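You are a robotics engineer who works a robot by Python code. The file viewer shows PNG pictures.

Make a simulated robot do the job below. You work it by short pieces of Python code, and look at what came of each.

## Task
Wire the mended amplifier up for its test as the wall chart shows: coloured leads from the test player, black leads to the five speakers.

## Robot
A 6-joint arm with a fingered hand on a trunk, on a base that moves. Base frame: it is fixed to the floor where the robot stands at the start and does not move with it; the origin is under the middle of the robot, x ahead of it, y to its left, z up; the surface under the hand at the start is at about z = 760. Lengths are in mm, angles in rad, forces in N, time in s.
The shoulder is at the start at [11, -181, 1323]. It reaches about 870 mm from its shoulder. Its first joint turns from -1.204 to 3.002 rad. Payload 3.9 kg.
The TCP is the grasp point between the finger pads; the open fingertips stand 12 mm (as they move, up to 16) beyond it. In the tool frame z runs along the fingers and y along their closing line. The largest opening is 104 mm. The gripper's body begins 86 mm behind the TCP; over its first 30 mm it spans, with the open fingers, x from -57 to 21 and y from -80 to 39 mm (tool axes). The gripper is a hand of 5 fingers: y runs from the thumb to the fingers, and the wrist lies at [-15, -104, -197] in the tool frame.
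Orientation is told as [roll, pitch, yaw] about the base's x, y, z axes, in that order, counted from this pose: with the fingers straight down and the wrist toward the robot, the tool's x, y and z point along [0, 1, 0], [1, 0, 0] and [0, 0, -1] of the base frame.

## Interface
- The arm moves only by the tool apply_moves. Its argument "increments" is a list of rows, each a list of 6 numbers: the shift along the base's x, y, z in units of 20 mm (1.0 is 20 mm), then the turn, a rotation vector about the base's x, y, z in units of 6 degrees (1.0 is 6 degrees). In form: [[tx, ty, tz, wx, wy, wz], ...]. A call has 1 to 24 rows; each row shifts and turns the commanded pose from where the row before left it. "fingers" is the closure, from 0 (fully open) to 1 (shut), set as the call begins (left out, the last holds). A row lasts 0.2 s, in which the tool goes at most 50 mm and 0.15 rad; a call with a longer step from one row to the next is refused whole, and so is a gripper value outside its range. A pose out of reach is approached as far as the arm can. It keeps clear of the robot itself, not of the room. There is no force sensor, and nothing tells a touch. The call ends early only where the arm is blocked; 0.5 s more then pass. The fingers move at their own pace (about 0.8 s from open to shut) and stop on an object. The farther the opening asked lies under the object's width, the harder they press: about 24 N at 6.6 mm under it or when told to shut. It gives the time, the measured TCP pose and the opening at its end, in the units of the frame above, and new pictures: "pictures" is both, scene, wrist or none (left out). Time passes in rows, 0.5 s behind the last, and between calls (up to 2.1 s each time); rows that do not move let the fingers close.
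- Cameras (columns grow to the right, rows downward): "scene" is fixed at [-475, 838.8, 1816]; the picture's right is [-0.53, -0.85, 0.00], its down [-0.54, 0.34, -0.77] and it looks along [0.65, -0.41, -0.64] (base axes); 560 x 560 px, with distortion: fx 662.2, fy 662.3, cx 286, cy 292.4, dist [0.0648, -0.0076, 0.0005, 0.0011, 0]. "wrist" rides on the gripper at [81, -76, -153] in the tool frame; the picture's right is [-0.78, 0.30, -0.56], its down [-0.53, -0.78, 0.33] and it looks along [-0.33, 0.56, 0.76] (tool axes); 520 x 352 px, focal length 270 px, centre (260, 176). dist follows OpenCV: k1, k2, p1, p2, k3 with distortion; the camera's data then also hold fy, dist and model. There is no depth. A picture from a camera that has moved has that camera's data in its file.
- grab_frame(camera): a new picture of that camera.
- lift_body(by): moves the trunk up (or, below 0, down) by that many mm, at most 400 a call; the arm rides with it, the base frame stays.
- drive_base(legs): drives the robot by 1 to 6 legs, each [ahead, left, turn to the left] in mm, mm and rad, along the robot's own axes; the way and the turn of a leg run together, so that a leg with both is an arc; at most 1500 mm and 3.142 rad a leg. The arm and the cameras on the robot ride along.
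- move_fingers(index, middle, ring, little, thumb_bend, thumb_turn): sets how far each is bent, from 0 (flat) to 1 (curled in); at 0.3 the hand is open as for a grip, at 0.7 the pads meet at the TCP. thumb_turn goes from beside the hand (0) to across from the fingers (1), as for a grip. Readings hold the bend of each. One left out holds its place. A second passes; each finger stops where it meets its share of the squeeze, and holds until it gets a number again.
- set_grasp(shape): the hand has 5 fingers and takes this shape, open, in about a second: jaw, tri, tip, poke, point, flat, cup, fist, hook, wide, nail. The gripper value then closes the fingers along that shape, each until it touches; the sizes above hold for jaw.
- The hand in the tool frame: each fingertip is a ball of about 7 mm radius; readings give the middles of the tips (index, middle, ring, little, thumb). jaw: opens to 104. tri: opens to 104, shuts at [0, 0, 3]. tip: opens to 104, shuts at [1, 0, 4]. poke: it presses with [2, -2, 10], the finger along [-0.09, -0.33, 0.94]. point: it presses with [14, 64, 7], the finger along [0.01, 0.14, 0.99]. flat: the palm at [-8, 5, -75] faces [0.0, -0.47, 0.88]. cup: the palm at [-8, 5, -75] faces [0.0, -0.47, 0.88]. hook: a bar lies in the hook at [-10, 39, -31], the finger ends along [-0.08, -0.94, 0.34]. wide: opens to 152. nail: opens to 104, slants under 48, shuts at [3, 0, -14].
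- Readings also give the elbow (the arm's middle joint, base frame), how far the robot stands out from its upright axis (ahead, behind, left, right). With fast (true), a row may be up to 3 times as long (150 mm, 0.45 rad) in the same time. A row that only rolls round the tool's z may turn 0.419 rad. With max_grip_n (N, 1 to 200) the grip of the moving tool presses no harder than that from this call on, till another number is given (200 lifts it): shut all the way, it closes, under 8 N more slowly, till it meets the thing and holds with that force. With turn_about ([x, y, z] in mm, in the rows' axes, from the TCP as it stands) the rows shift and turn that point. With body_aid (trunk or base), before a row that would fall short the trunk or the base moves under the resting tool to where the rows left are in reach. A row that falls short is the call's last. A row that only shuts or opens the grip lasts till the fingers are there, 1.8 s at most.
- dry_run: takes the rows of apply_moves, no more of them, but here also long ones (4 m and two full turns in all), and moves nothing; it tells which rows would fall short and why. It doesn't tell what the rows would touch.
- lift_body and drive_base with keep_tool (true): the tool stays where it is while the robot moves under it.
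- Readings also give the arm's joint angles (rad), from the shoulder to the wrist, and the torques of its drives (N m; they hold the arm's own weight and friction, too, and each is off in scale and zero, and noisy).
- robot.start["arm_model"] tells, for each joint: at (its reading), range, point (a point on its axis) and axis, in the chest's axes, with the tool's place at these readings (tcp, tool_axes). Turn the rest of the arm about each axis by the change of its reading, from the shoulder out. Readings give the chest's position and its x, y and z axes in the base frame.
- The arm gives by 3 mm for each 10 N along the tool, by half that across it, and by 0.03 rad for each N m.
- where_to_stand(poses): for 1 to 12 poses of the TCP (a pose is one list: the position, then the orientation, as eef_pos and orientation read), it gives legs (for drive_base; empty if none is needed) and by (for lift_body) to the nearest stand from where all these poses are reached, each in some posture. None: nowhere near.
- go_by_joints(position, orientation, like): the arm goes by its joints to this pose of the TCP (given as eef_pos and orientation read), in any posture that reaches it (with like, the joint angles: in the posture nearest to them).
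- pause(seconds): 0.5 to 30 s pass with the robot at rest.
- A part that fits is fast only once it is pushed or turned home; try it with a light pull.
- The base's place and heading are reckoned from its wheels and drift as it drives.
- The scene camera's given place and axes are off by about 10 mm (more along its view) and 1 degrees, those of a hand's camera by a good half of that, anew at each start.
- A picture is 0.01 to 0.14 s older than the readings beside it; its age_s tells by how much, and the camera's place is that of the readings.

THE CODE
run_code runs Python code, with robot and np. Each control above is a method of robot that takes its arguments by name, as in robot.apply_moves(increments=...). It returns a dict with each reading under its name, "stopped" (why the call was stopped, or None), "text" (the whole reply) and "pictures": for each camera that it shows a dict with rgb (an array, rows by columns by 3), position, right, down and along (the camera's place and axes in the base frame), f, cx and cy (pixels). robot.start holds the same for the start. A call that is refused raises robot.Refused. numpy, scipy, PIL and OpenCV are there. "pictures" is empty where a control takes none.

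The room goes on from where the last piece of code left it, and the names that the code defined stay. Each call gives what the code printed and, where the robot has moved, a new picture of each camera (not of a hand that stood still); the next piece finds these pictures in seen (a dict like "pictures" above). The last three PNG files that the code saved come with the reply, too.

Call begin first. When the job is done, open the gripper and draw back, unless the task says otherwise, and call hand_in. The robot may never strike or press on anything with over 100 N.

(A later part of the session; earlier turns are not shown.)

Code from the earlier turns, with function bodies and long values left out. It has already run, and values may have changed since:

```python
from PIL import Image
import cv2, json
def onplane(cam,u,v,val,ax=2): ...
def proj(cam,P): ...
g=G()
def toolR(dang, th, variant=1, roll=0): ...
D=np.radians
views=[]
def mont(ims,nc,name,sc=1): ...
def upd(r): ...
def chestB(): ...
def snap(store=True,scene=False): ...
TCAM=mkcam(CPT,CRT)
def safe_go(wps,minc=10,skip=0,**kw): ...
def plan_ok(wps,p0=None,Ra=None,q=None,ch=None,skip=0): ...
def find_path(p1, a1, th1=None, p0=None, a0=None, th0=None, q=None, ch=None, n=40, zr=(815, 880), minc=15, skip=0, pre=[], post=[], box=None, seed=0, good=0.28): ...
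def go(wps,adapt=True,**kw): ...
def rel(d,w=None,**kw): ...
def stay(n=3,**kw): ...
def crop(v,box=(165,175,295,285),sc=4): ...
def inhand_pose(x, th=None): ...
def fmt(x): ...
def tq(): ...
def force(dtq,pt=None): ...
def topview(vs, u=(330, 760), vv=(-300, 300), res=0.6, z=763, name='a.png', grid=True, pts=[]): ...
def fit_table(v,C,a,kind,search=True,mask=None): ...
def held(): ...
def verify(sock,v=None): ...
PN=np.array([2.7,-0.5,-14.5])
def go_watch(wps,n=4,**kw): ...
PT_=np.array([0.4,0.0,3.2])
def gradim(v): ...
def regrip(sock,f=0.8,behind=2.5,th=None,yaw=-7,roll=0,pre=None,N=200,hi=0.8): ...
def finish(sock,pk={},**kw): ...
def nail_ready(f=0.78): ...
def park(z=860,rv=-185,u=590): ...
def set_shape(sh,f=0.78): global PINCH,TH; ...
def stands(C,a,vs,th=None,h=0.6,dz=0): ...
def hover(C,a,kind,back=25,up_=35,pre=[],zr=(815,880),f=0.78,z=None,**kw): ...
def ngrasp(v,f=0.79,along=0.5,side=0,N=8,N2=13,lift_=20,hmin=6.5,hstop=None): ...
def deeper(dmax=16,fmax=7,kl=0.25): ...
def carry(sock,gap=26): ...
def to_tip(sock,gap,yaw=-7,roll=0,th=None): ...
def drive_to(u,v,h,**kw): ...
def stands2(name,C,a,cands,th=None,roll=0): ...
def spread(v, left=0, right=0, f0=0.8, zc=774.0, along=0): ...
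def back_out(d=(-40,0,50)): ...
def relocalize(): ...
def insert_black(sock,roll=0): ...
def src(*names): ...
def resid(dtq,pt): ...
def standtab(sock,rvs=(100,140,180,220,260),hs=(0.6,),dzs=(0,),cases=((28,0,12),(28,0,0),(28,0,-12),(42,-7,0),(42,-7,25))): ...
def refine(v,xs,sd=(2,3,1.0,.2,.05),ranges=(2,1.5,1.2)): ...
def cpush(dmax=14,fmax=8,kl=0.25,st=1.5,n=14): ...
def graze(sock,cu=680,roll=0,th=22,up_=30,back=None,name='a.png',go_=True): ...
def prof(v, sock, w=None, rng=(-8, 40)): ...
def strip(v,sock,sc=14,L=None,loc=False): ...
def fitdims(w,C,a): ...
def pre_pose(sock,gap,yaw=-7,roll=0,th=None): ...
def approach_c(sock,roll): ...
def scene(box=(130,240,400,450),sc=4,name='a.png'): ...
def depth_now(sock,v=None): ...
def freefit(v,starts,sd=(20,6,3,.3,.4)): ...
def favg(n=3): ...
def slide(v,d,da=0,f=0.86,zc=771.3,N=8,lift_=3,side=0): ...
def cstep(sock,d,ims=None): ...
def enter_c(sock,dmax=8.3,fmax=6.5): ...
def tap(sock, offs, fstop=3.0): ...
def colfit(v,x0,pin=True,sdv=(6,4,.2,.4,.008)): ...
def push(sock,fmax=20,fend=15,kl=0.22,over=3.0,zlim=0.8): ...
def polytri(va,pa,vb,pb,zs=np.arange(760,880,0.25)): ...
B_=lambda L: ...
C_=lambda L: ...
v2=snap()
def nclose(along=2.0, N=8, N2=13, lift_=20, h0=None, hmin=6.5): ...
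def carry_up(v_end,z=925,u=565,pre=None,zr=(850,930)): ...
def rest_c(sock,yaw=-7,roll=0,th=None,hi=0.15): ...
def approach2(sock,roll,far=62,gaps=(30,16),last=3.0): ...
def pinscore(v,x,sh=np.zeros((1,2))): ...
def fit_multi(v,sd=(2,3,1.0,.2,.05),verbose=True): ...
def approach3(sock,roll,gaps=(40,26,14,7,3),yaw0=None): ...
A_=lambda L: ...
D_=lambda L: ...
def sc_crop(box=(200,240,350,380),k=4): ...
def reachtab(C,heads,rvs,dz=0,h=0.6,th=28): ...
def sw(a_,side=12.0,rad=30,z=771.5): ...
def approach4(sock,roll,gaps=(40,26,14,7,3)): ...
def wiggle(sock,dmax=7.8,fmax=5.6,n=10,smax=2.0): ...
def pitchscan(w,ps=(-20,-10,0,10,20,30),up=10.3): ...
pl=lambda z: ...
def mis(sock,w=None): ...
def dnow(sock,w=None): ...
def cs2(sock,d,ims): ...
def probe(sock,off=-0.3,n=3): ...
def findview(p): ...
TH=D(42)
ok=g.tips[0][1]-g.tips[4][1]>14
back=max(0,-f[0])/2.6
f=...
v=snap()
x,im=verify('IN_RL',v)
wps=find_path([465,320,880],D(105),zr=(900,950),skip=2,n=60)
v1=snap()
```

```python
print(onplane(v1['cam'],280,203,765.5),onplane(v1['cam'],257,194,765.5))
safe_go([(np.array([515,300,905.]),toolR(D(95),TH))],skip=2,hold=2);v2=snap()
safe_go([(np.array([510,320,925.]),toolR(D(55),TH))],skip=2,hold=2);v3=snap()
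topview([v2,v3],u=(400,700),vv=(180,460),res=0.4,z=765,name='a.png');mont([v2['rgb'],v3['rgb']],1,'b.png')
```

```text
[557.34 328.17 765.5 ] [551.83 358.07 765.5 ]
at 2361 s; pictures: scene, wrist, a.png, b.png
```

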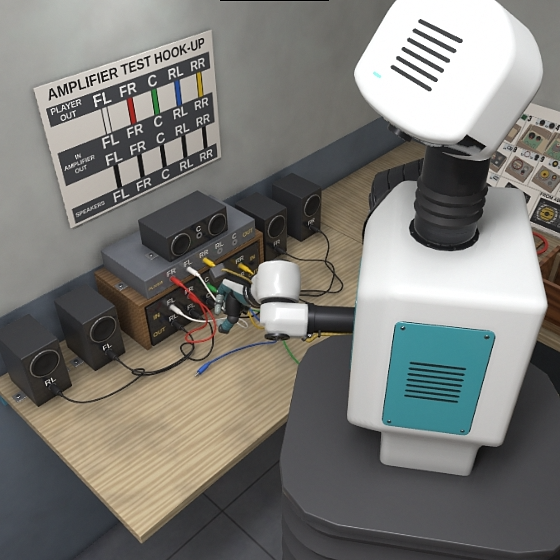

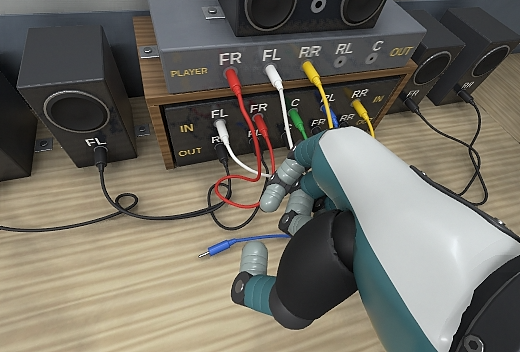

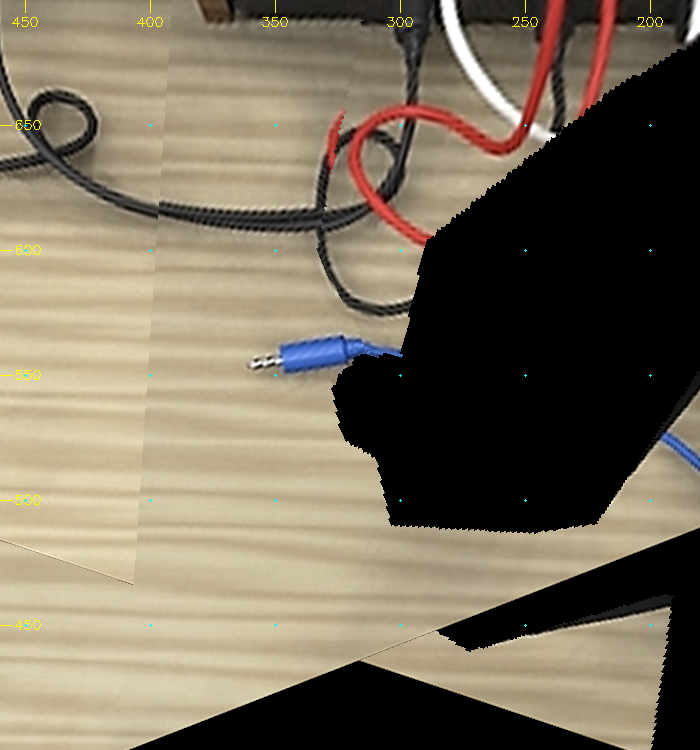

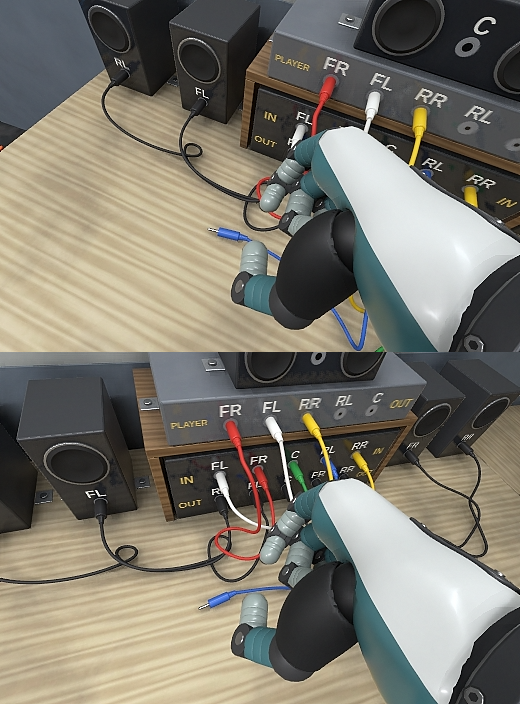

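```python
Cb,ab=fit_table(v3,np.array([558,334,765.5]),D(100),'c')
set_shape('tip',0.76);drive_to(15,520,0.6,keep_tool=True)
R=toolR(D(0),D(22));pt=(g.tips[0]+g.tips[4])/2;print(g.tips[[0,4]])
P0=np.array([568,319,768.5]);wps=[(np.array([520,330,880.]),toolR(D(10),D(25))),(np.array([530,325,815.])-R@pt,R),(P0+[-5,0,25]-R@pt,R)]
print(plan_ok(wps+[(P0-R@pt,R),(P0+[-80,-5,0]-R@pt,R)],skip=2))
go(wps,step=20,hold=2);v=snap();C,a=fit_table(v,Cb,ab,'c')
print('index',v['p']+v['R']@g.tips[0],'thumb',v['p']+v['R']@g.tips[4]);Image.fromarray(crop(v,(160,130,360,330),4)).save('a.png')
```

```text
table fit [556.55 334.65] 99.3 deg score 43.3
base [ 16.62 511.34   0.6 ] tcp [511.15 321.62 923.93]
[[ -0.3  19.7   3.9]
 [  0.3 -21.    3.4]]
(np.float64(0.21898138713953302), (23.0, 6, 5), array([-0.22,  0.17,  0.  ,  1.49, -0.57, -1.44,  2.45]))
table fit [557.6  335.72] 96.1 deg score 13.7
index [564.34 298.87 792.57] thumb [564.87 339.57 793.26]
at 2371 s; pictures: scene, wrist, a.png
```

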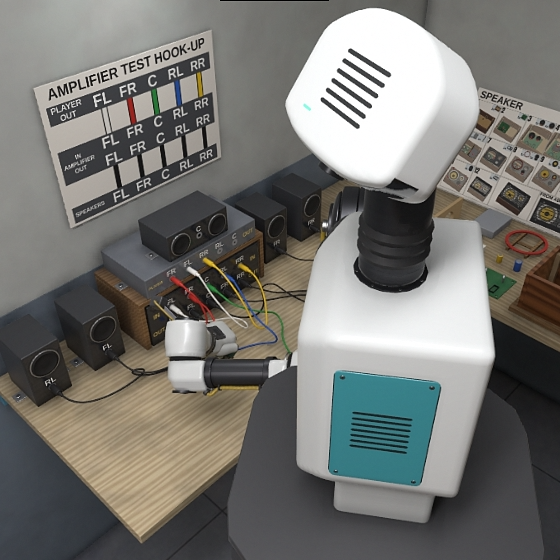

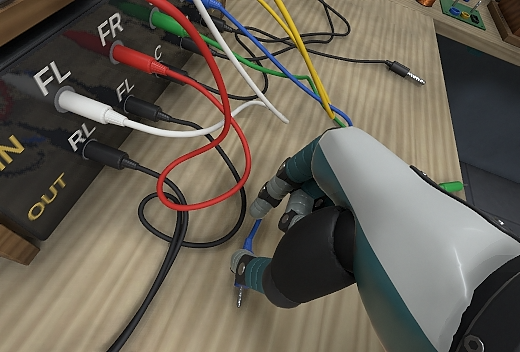

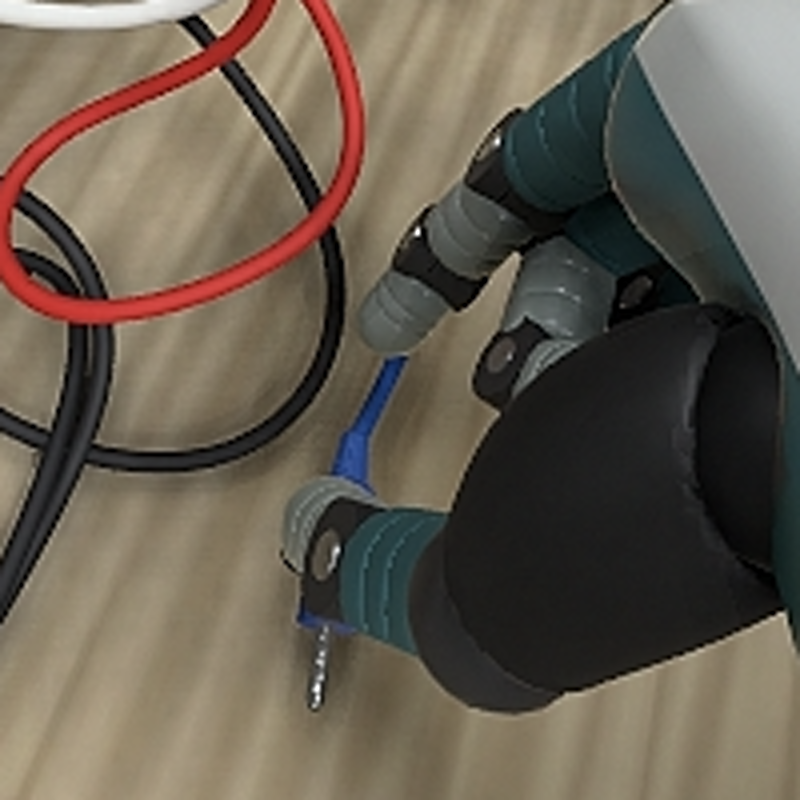

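```python
for q_ in [(258.75,221.25),(254,230),(249,238)]: print('blue',onplane(v['cam'],*q_,763))
for q_ in [(243,190),(244.3,205),(241,220),(232,234)]: print('black',onplane(v['cam'],*q_,762.5))
im_=v['p']+v['R']@g.tips[0]
rel([567.5-im_[0],0,-14],step=6);T=tq();rel([0,0,-9.3],step=3,hold=1,tol=7);w=snap();print(force(tq()-T,PT_),w['p']+w['R']@g.tips[0],w['p']+w['R']@g.tips[4]);ims=[crop(w,(190,160,330,320),3)]
for i in range(3):
    rel([-8,-0.5,0],step=4,tol=7);w=snap();print(force(tq()-T,PT_));ims.append(crop(w,(190,160,330,320),3))
mont(ims,4,'a.png')
```

```text
blue [557.94 294.51 763.  ]
blue [559.5  303.39 763.  ]
blue [561.36 311.35 763.  ]
black [579.79 271.15 762.5 ]
black [574.1  284.68 762.5 ]
black [572.38 298.85 762.5 ]
black [575.36 312.97 762.5 ]
[ 0.99 -0.62 -0.66] [565.91 299.64 769.7 ] [566.44 340.34 770.38]
[ 2.  -0.4  0.3]
[ 2.42 -0.5  -0.33]
[ 1.93 -0.6  -0.71]
at 2376 s; pictures: scene, wrist, a.png
```

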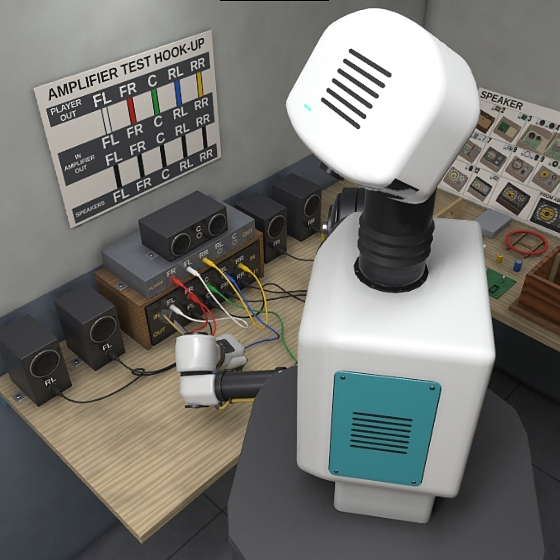

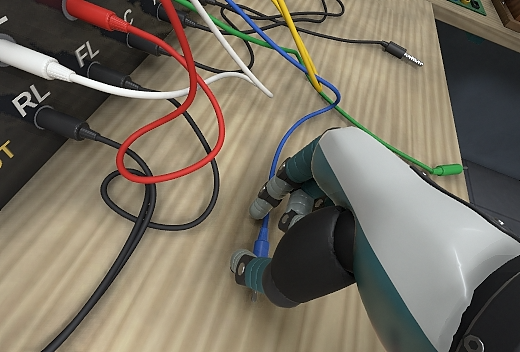

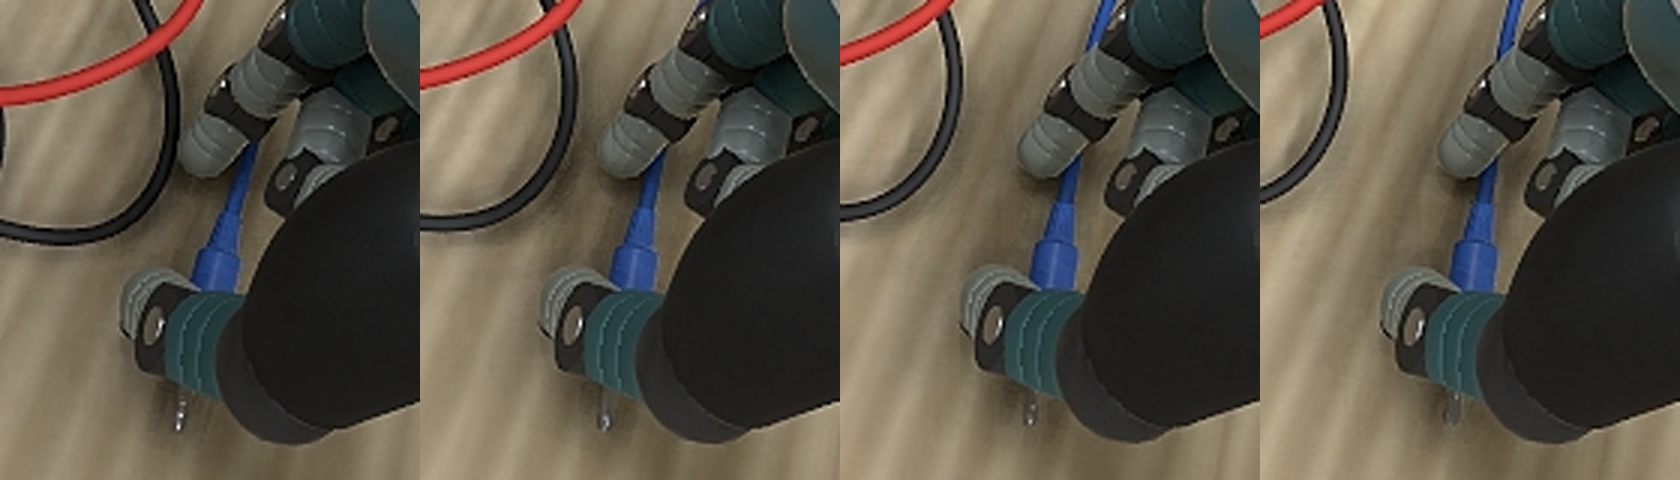

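```python
ims=[]
for i in range(4):
    rel([-18,1,0],step=5,tol=7);w=snap();print(force(tq()-T,PT_));ims.append(crop(w,(190,160,330,320),3))
stay(5);w=snap();rel([4,0,0],tol=7);rel([0,0,40],step=10)
safe_go([(np.array([455,320,840.]),toolR(D(50),D(28)))],skip=2,hold=2);v=snap();upd(robot.pause(seconds=2));v2=snap()
mont(ims,4,'a.png');mont([topview([k],u=(380,600),vv=(200,420),res=0.4,z=765,name=None) for k in (v,v2)],2,'b.png')
```

```text
[ 1.94 -0.52 -0.21]
[ 2.34 -0.74 -0.54]
[ 2.31 -0.59 -0.53]
[ 4.16 -1.67 -1.81]
at 2389 s; pictures: scene, wrist, a.png, b.png
```

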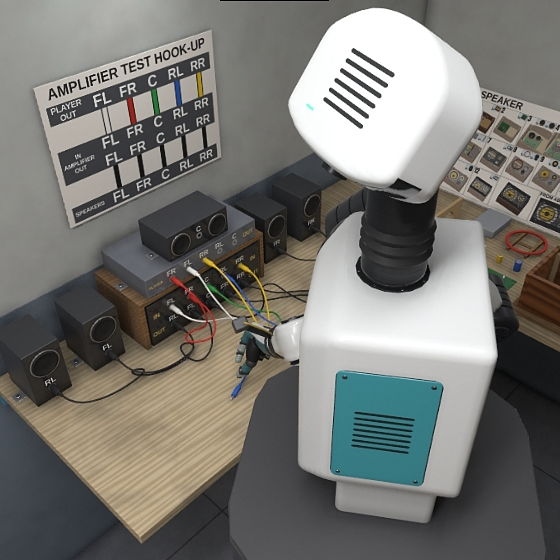

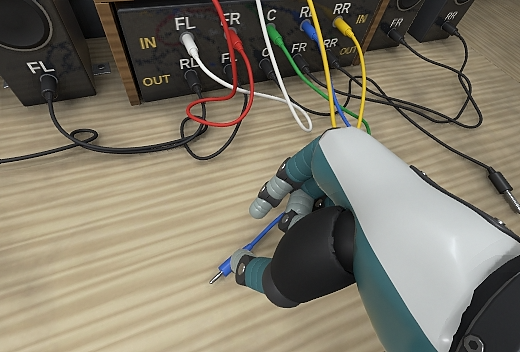

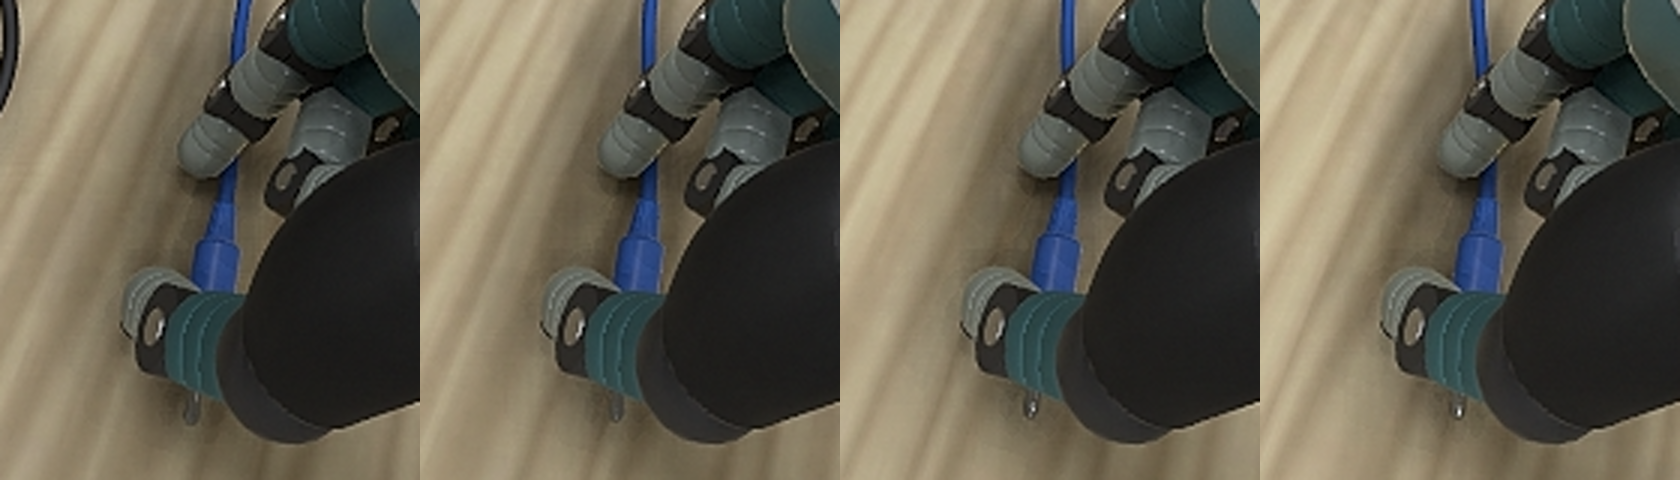

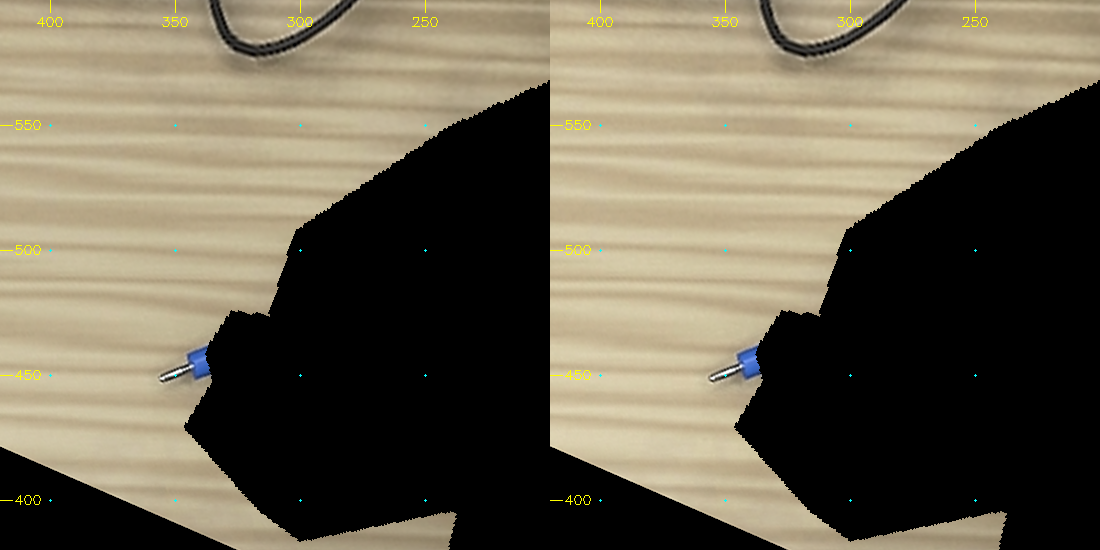

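```python
print(chestB()[0]);set_shape('nail');drive_to(15,425,0.6,keep_tool=True);print(chestB()[0]);v=hover(np.array([458,332,765.5]),D(111),'c')
```

```text
[  -5.95  490.73 1348.53]
base [ 16.18 424.06   0.61] tcp [454.1  321.37 840.63]
[  -8.04  404.76 1349.53]
path q 0.24 (33.3, 6, 5) [array([460., 317., 826.]), array([466., 313., 811.]), array([466., 313., 786.])]
table fit [458.63 328.92] 111.3 deg score 48.6
at 2398 s; pictures: scene, wrist, a.png
```

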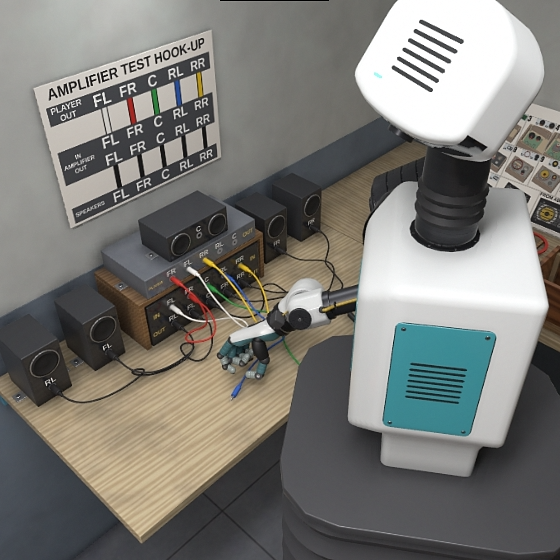

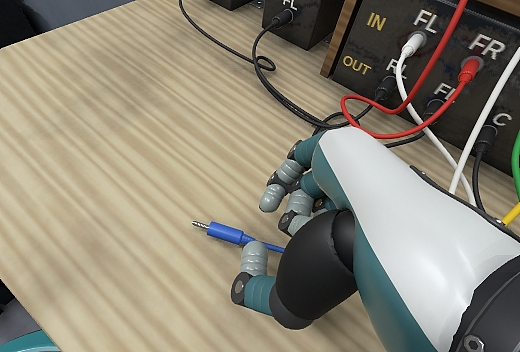

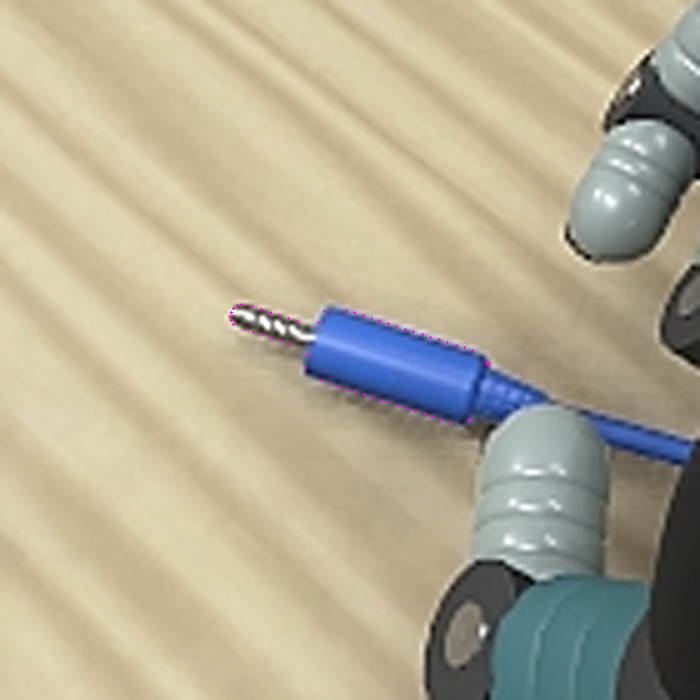

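```python
v=ngrasp(v,f=0.8,along=1.2);print(g.r['opening'],g.ih0);vref=v;g.ih0[2]=10.6;xref=fit_multi(vref)
```

```text
table fit [459.77 329.4 ] 110.9 deg score 33.1
 down 12.3/12.0/2.5N 11.0/10.9/2.8N 9.8/9.6/4.1N 8.5/7.9/2.8N
 shut [  4.    8.2 -14.1   2.7 -13.3 -15.2]
 on bench C [-3.94  1.   11.8 ] yaw 0.0 pitch -0.1 pinch [-3.92  2.55 14.51]
 lifted [  3.7   7.7 -12.9   2.9 -12.  -15.2]
multi score 39.6 C [-3.38  2.63 11.78] yaw -0.6 pitch -0.1 pin 0.82
4.0 [-3.94  1.   11.8   0.   -0.  ]
multi score 40.8 C [-3.26  2.09 10.59] yaw -0.4 pitch -0.0 pin 0.83
at 2407 s; pictures: scene, wrist, b.png
```

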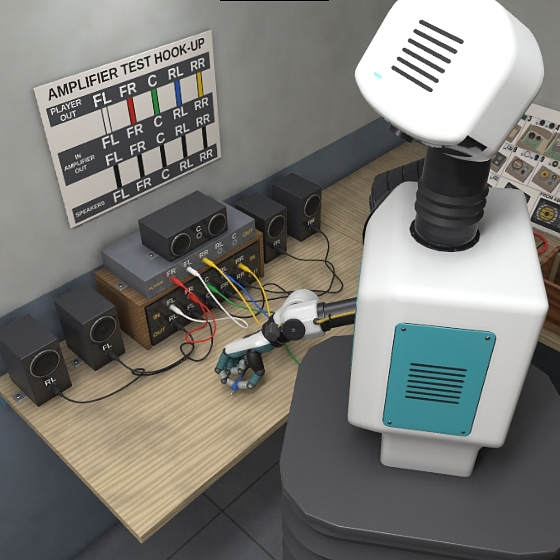

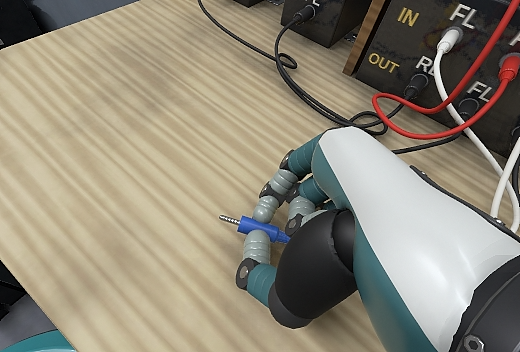

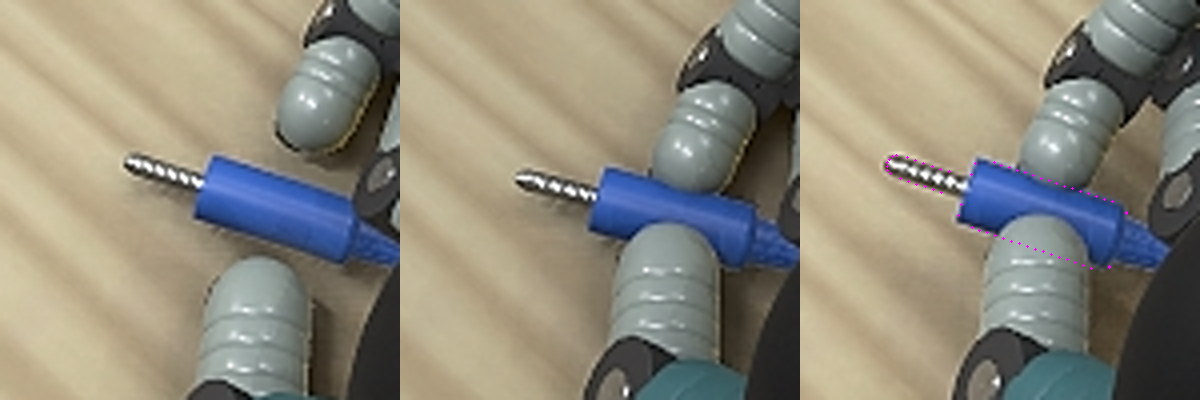

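```python
vs_=views[-2];x_=fit_multi(vs_)
def fsh(a,b,box):
    def gm(w):
        im=w['rgb'].astype(np.float32);im=cv2.resize(im[box[1]-6:box[3]+6,box[0]-6:box[2]+6],None,fx=8,fy=8,interpolation=cv2.INTER_CUBIC)
        s=im.sum(2)+30;ch=np.dstack([(im[...,0]-im[...,1])/s,(im[...,2]-im[...,1])/s]);m=np.exp(-(((ch-np.array([-0.03,0.0]))/0.035)**2).sum(2))*(s>180);return cv2.GaussianBlur(m.astype(np.float32),(0,0),3)
    A,B=gm(a),gm(b);r=cv2.matchTemplate(B,A[48:-48,48:-48],cv2.TM_CCOEFF_NORMED);k=np.unravel_index(r.argmax(),r.shape);return np.array([k[1]-48,k[0]-48])/8,r.max()
BI,BT=(250,203,282,224),(241,228,272,250)
def pitch_est(a,xa,b,xb):
    si,ci=fsh(a,b,BI);st,ct=fsh(a,b,BT);C,d=inhand_pose(xa);uv=proj(TCAM,[C,C+d]);ax=(uv[1]-uv[0]);ax/=ax@ax
    dl=np.degrees((si-st)@ax/11.0);dy=np.degrees(xb[3]-xa[3]);print('index',si,'%.2f'%ci,'thumb',st,'%.2f'%ct,'line yaw %.1f, apparent %.1f -> pitch %.1f'%(dl,dy,-(dy-dl)/0.43));return -(dy-dl)/0.43
pitch_est(vs_,x_,vref,xref)
mont([crop(w,(210,195,290,255),8) for w in (vs_,vref)],2,'b.png')
```

```text
multi score 39.6 C [-3.15  2.16 10.55] yaw 3.4 pitch -0.4 pin 0.79
index [ 0.12 -0.25] 0.99 thumb [ 0.38 -1.  ] 0.99 line yaw 0.2, apparent -3.8 -> pitch 9.2
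at 2407 s; pictures: b.png
```

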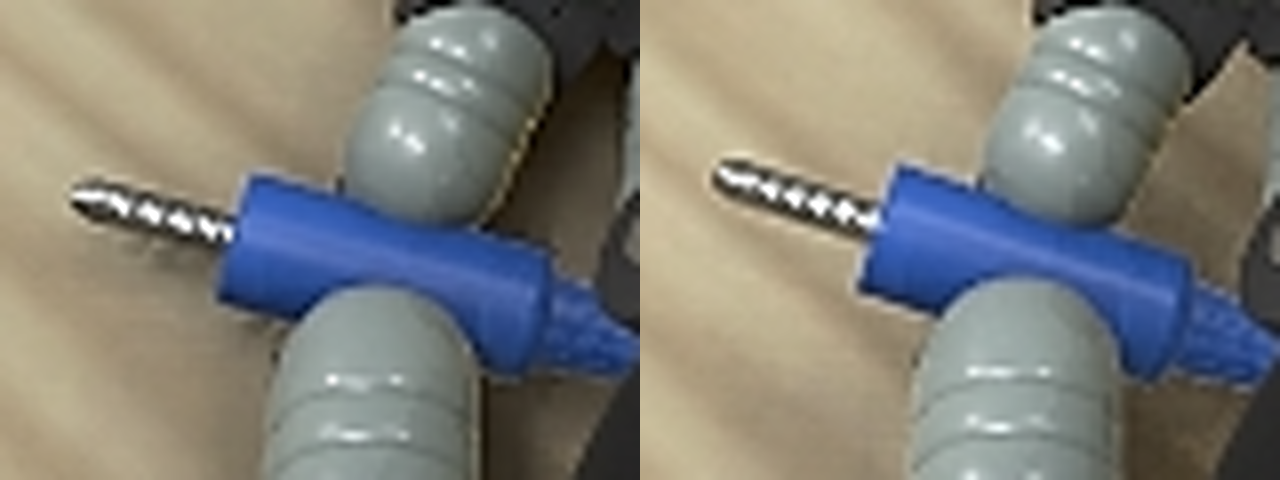

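```python
N_=len(views);sh=[];ap=[]
for i in range(N_-330,N_):
    w=views[i];sep=w['tips'][0][1]-w['tips'][4][1];nail=w['tips'][0][2]<-8
    if nail and 17<sep<23 and w['cp'][2]<760 and (views[i-1]['tips'][0][1]-views[i-1]['tips'][4][1])>26: sh.append(i)
print(sh,[views[i]['cp'].round(0) for i in sh])
sv=g.ih0.copy()
for i,al in zip(sh,(-2.5,-1.7,2.5,-4,-3.2,-3.2)):
    g.ih0=np.array([al,2.5,10.6,0,0]);a_=views[i];xa=fit_multi(a_,verbose=False);print('--',i,fmt(xa))
    js=[i+1]+[j for j in range(i+1,min(i+25,N_)) if views[j]['cp'][2]>890 and 620<views[j]['cp'][0]<660][:3]
    for j in js:
        xb=fit_multi(views[j],verbose=False);pitch_est(a_,xa,views[j],xb)
g.ih0=sv
```

```text
[638, 720, 756, 795, 821, 872, 964] [array([414., 266., 756.]), array([412., 243., 754.]), array([426., 353., 754.]), array([402., 309., 753.]), array([432., 368., 754.]), array([427., 509., 755.]), array([458., 333., 754.])]
-- 638 C [-1.65  2.89 10.55] yaw 0.4 pitch -0.3
index [-1.    0.88] 0.99 thumb [0.38 1.62] 0.99 line yaw 5.2, apparent 4.6 -> pitch 1.5
index [-0.25  2.75] 0.96 thumb [1.   2.38] 0.97 line yaw 3.7, apparent 4.3 -> pitch -1.4
index [-0.5   2.75] 0.97 thumb [0.88 2.38] 0.98 line yaw 4.1, apparent 3.9 -> pitch 0.3
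index [-0.5   2.75] 0.97 thumb [0.88 2.38] 0.98 line yaw 4.1, apparent 3.8 -> pitch 0.6
-- 720 C [-2.55  1.95 10.6 ] yaw 3.8 pitch -0.0
index [-0.75  0.88] 0.99 thumb [-0.12  1.  ] 0.99 line yaw 2.2, apparent 0.9 -> pitch 2.9
index [-0.25  1.88] 0.97 thumb [-1.12  1.  ] 0.96 line yaw -3.6, apparent -2.9 -> pitch -1.7
index [-0.12  1.88] 0.97 thumb [-1.25  1.25] 0.96 line yaw -4.2, apparent -3.2 -> pitch -2.3
index [-0.25  1.75] 0.98 thumb [-1.25  1.12] 0.95 line yaw -3.8, apparent -3.6 -> pitch -0.6
-- 756 C [-1.88  2.36 10.55] yaw 4.2 pitch -0.3
index [-0.62  1.25] 0.99 thumb [-0.25  0.75] 1.00 line yaw 0.8, apparent -1.5 -> pitch 5.4
index [0.12 1.25] 0.96 thumb [0.5 0.5] 0.97 line yaw 0.6, apparent -1.1 -> pitch 4.0
index [0.12 1.  ] 0.96 thumb [0.5 0.5] 0.96 line yaw 0.8, apparent -1.7 -> pitch 5.8
index [0.12 1.62] 0.97 thumb [0.5 0.5] 0.96 line yaw 0.3, apparent -1.7 -> pitch 4.6
-- 795 C [ 0.06  2.62 10.56] yaw 3.0 pitch -0.1
index [-0.75  0.  ] 0.99 thumb [0.5  0.62] 1.00 line yaw 4.7, apparent 2.7 -> pitch 4.5
index [-0.12  0.88] 0.95 thumb [1.25 0.62] 0.99 line yaw 4.3, apparent -0.7 -> pitch 11.7
index [-0.25  0.62] 0.96 thumb [1.25 0.62] 0.99 line yaw 4.9, apparent 0.5 -> pitch 10.2
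index [-0.12  1.12] 0.94 thumb [1.25 0.62] 0.99 line yaw 4.1, apparent 0.3 -> pitch 8.7
-- 821 C [-4.17  1.83 10.57] yaw 2.3 pitch -0.2
index [-0.62  1.12] 1.00 thumb [-0.38  0.12] 1.00 line yaw -0.1, apparent 0.6 -> pitch -1.6
index [0.   1.38] 0.98 thumb [0.12 0.12] 0.98 line yaw -0.8, apparent -0.2 -> pitch -1.3
index [0.12 1.12] 0.97 thumb [0.12 0.  ] 0.98 line yaw -1.0, apparent -0.5 -> pitch -1.4
index [0.   1.25] 0.98 thumb [0.12 0.  ] 0.98 line yaw -0.8, apparent -0.4 -> pitch -0.7
-- 872 C [-3.57  1.82 10.56] yaw 2.2 pitch -0.1
index [-1.75  0.88] 0.99 thumb [-0.5  -0.38] 0.99 line yaw 2.9, apparent 0.8 -> pitch 4.9
index [-1.38  1.25] 0.98 thumb [-1.75 -0.88] 0.98 line yaw -3.2, apparent -2.5 -> pitch -1.6
index [-1.75  1.12] 0.98 thumb [-1.75 -0.88] 0.98 line yaw -1.9, apparent -2.6 -> pitch 1.8
index [-1.88  1.12] 0.98 thumb [-1.75 -0.75] 0.96 line yaw -1.4, apparent -3.0 -> pitch 3.8
at 2407 s; pictures: none, as the robot has not moved
```

```python
rel([0,0,-15],step=6,hold=1);T=tq();hz=(g.cR@PN)[2]
for i in range(5):
    rel([0,0,-1.1],tol=7);f_=force(tq()-T,PN);w=snap();x=fit_multi(w,verbose=False);print('%.1f %.1f'%(g.cp[2]+hz-760,w['p'][2]+hz-760),f_,g.r['opening'],'yaw %.1f'%np.degrees(x[3]))
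    if f_[2]>4.5: break
vs2=w;xs2=x.copy();pitch_est(vs_,x_,vs2,xs2)
rel([0,0,22],step=5,hold=1);v=snap();x=fit_multi(v);pitch_est(vs2,xs2,v,x);pitch_est(vs_,x_,v,x);print(g.r['opening'])
mont([crop(w,(210,195,290,255),8) for w in (vs2,v)],2,'b.png')
```

```text
12.4 12.7 [ 0.61  0.22 -0.78] 4.0 yaw -0.7
11.3 11.2 [-0.36 -0.5   1.26] 4.0 yaw -0.6
10.2 9.9 [-0.89 -1.9   2.45] 4.0 yaw -0.6
9.1 9.9 [-0.25 -0.96  1.53] 4.0 yaw -0.8
8.0 9.3 [ 1.93  1.75 -0.67] 4.1 yaw 0.7
index [0.5 0. ] 1.00 thumb [ 0.38 -1.  ] 0.99 line yaw -1.3, apparent -2.6 -> pitch 3.1
multi score 40.0 C [-3.38  2.11 10.59] yaw -0.7 pitch -0.1 pin 0.85
index [0.12 0.12] 1.00 thumb [0.12 0.12] 1.00 line yaw 0.0, apparent -1.4 -> pitch 3.3
index [0.62 0.12] 0.99 thumb [ 0.5  -0.88] 0.99 line yaw -1.3, apparent -4.0 -> pitch 6.4
3.8
at 2411 s; pictures: scene, wrist, b.png
```

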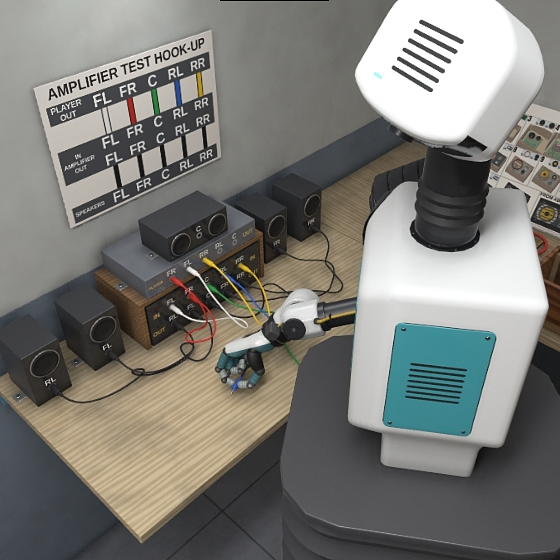

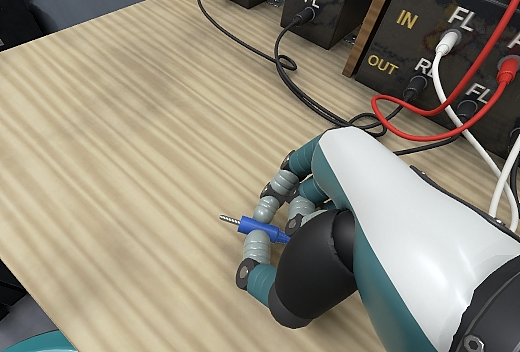

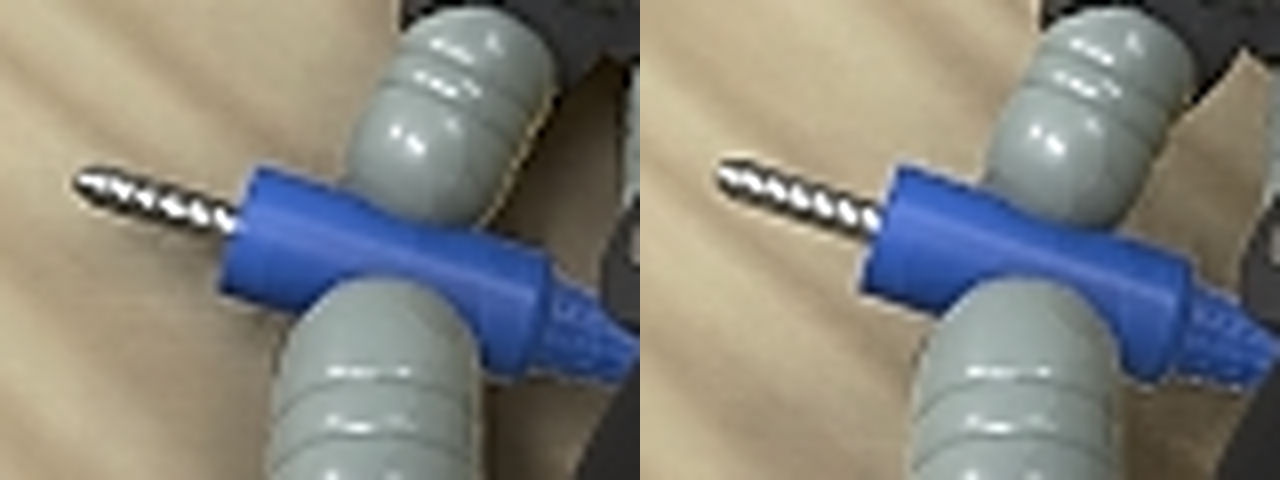

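```python
wps=find_path([475,285,900],D(10),pre=[(g.cp+[0,0,50],g.cR)],skip=2,minc=12,zr=(850,900),n=60);go_watch(wps)
drive_to(15,333,0.6);held();print(g.r['opening'])
safe_go([(np.array([490,145,925.]),toolR(D(0),TH)),(np.array([560,142,935.]),toolR(D(0),TH))],skip=2,step=15,hold=2);held()
v=relocalize();x=fit_multi(v);g.ih=x;pitch_est(vs_,x_,v,x);pitch_est(vs2,xs2,v,x);print(g.r['opening']);scene((150,250,350,450),4,'a.png')
```

```text
path q 0.09 (47.8, 6, 5) [array([458., 333., 826.]), array([467., 309., 863.]), array([475., 285., 900.])]
    [460. 330. 831.] 106 [  3.7   7.7 -12.9   2.9 -12.  -15.2] 3.8
    [462. 319. 846.] 83 [  3.7   7.7 -12.9   2.9 -12.  -15.2] 3.8
    [467. 307. 864.] 61 [  3.7   7.7 -12.9   2.9 -12.  -15.2] 3.8
    [470. 298. 880.] 38 [  3.7   7.7 -12.9   1.3 -12.2 -15.1] 3.4
    [474. 288. 895.] 16 [  3.9   7.1 -13.9   1.7 -13.5 -14.9] 3.9
    [474. 284. 900.] 10 [  3.8   6.6 -13.7   2.9 -13.3 -15.8] 3.5
base [ 13.83 334.35   0.6 ] tcp [473.03 193.01 899.73]
3.7
loc 2 rings shift [-1.42 -0.95] 0.09 deg res 0.04 view dev [-0.   -0.    0.37] vs cmd [ 0.99  1.21 -0.1 ] [ 0.03  0.08 -0.1 ]
multi score 35.0 C [-2.93  2.93 10.58] yaw -3.5 pitch -0.1 pin 0.85
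index [1.25 1.62] 0.93 thumb [-0.12  0.  ] 0.95 line yaw -5.9, apparent -6.9 -> pitch 2.2
index [0.75 1.62] 0.93 thumb [-0.62  1.12] 0.94 line yaw -5.0, apparent -4.3 -> pitch -1.7
3.7
at 2425 s; pictures: scene, wrist, c.png, a.png
```

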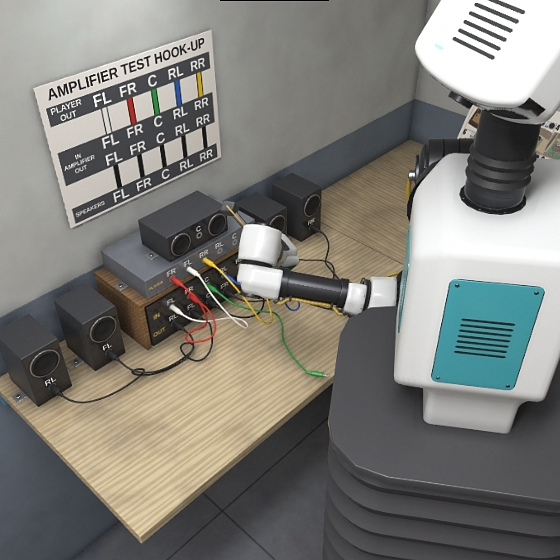

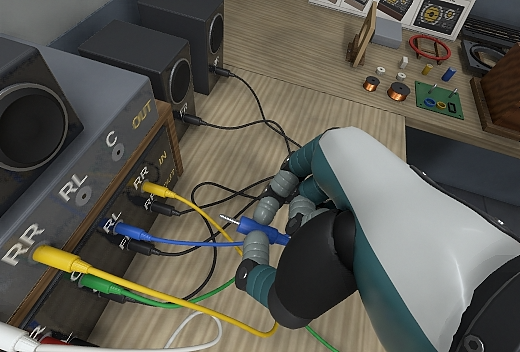

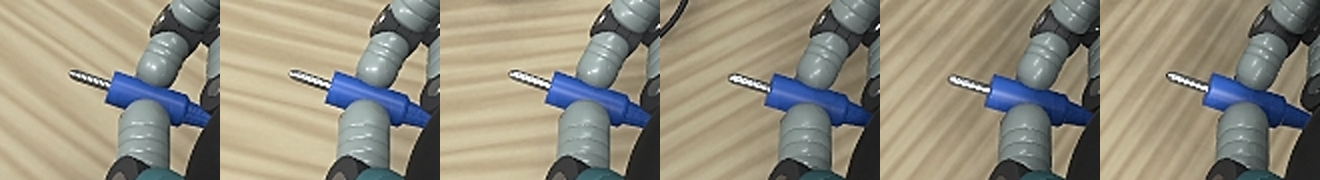

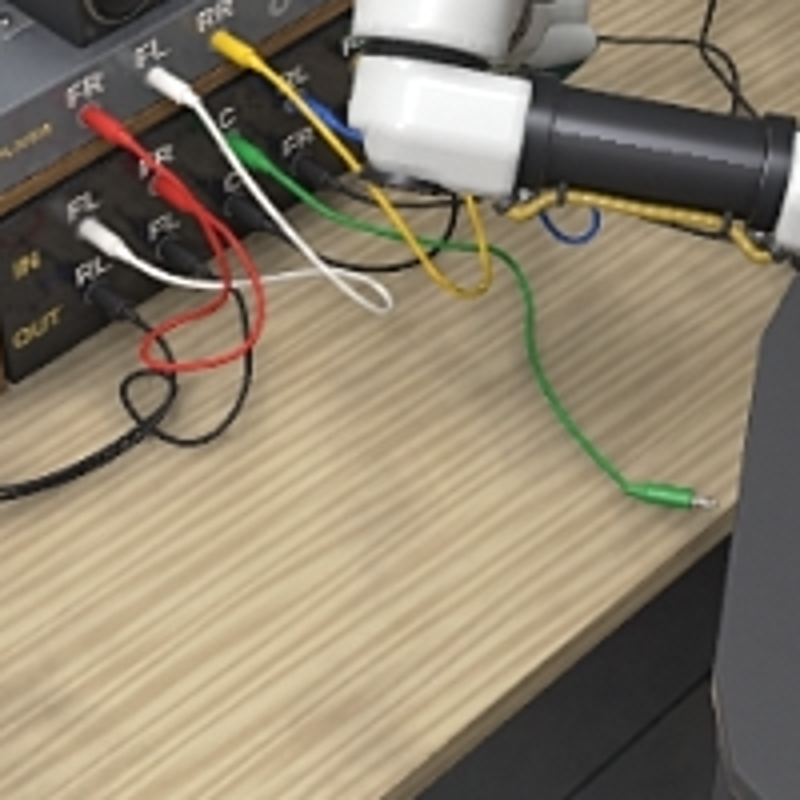

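```python
g.ih0[4]=D(2);g.ih0[0]=-3;g.ih0[2]=10.3;g.ih=fit_multi(v);v=approach4('P_RL',13)
for w in views[-4:]: pitch_est(vs_,x_,w,fit_multi(w,verbose=False)-[0,0,0,D(0.86),0])
```

```text
multi score 35.1 C [-2.91  2.76 10.26] yaw -2.6 pitch 1.9 pin 0.84
   C [-2.75  2.77 10.26] yaw -2.9 pitch 1.8 sc 33 rings 2 tip-sock [-53.09   0.13  -0.21] dir -0.5 -0.1
no rings
   C [-2.88  3.15 10.28] yaw 1.0 pitch 1.9 sc 26 rings 0 tip-sock [-40.56   1.95   0.36] dir 3.3 0.8
no rings
   C [-3.04  2.89 10.28] yaw 0.9 pitch 1.8 sc 33 rings 0 tip-sock [-26.02  -0.23   0.02] dir 3.3 0.7
   C [-3.79  2.83 10.29] yaw 0.4 pitch 2.1 sc 33 rings 0 tip-sock [-13.92  -0.16  -0.05] dir 3.0 0.7
   C [-3.07  2.52 10.29] yaw 1.7 pitch 2.0 sc 30 rings 0 tip-sock [-7.07  0.08  0.1 ] dir 3.3 0.9
   C [-3.58  2.7  10.27] yaw 0.2 pitch 1.9 sc 28 rings 0 tip-sock [-3.2  -0.3   0.03] dir 3.0 0.8
(4.6, 2, 1) op 3.2
index [1.12 2.  ] 0.93 thumb [1.75 1.  ] 0.95 line yaw 1.2, apparent -3.3 -> pitch 10.4
index [1.12 2.  ] 0.92 thumb [1.5  0.75] 0.94 line yaw 0.1, apparent -3.9 -> pitch 9.3
index [-1.62  0.62] 0.93 thumb [ 0.62 -0.38] 0.94 line yaw 6.5, apparent -2.5 -> pitch 21.0
index [0.25 1.5 ] 0.92 thumb [ 0.88 -0.5 ] 0.94 line yaw 0.3, apparent -4.0 -> pitch 10.0
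at 2433 s; pictures: scene, wrist, a.png
```

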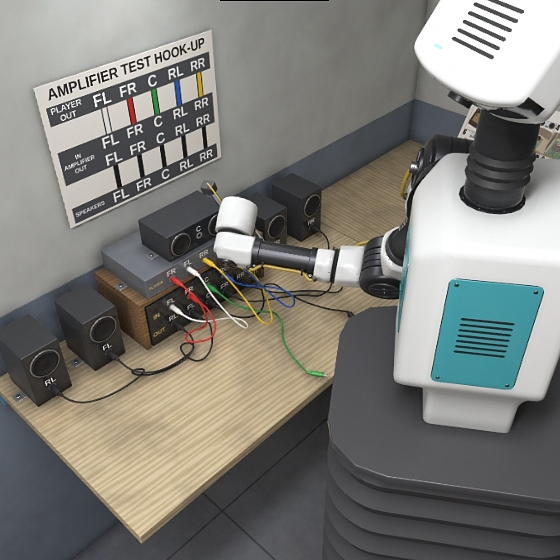

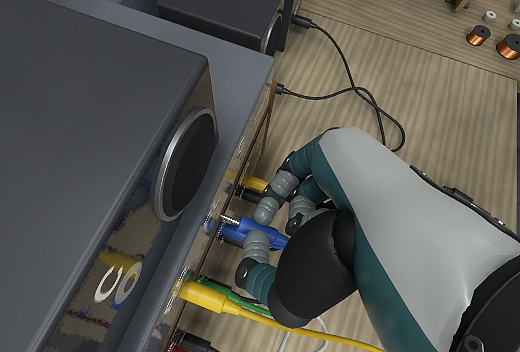

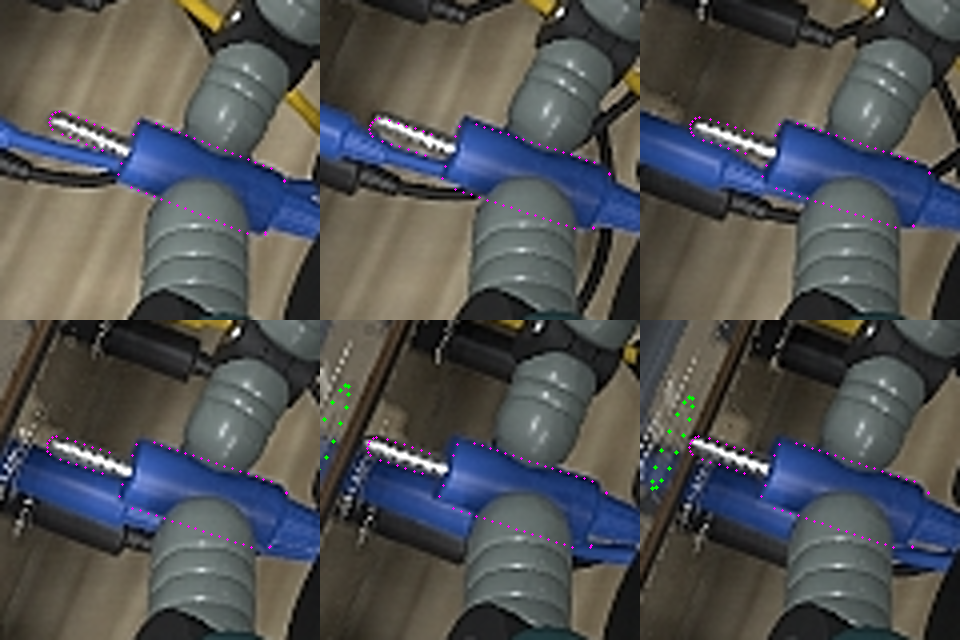

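```python
safe_go([(g.cp+[-25,0,3],g.cR),(g.cp+[-110,-15,10],toolR(D(5),TH))],step=15,minc=0,skip=2);held();print(g.r['opening'])
reachtab([440,110],(0,20,40),(224,))
R=toolR(D(25),TH);pl=lambda z:np.array([440,110,z])-R@PN
wps=[(np.array([455,115,880.]),toolR(D(15),TH)),(pl(820),R)]
print(plan_ok(wps+[(pl(770),R)],skip=2));go(wps,step=20,rstep=0.12,hold=1);print(g.r['opening'],g.tips[[0,4]].ravel());v=snap();topview([v],u=(340,600),vv=(-40,260),res=0.4,z=763,name='a.png')
```

```text
3.0
rv  224  0.20  0.27  0.38
(np.float64(0.3002051618094499), (2.8, 6, 5), array([-0.53,  0.25,  0.  ,  1.57, -0.7 , -0.94,  2.46]))
2.9 [  4.7   7.2 -13.    2.3 -12.1 -15.2]
at 2439 s; pictures: scene, wrist, a.png
```

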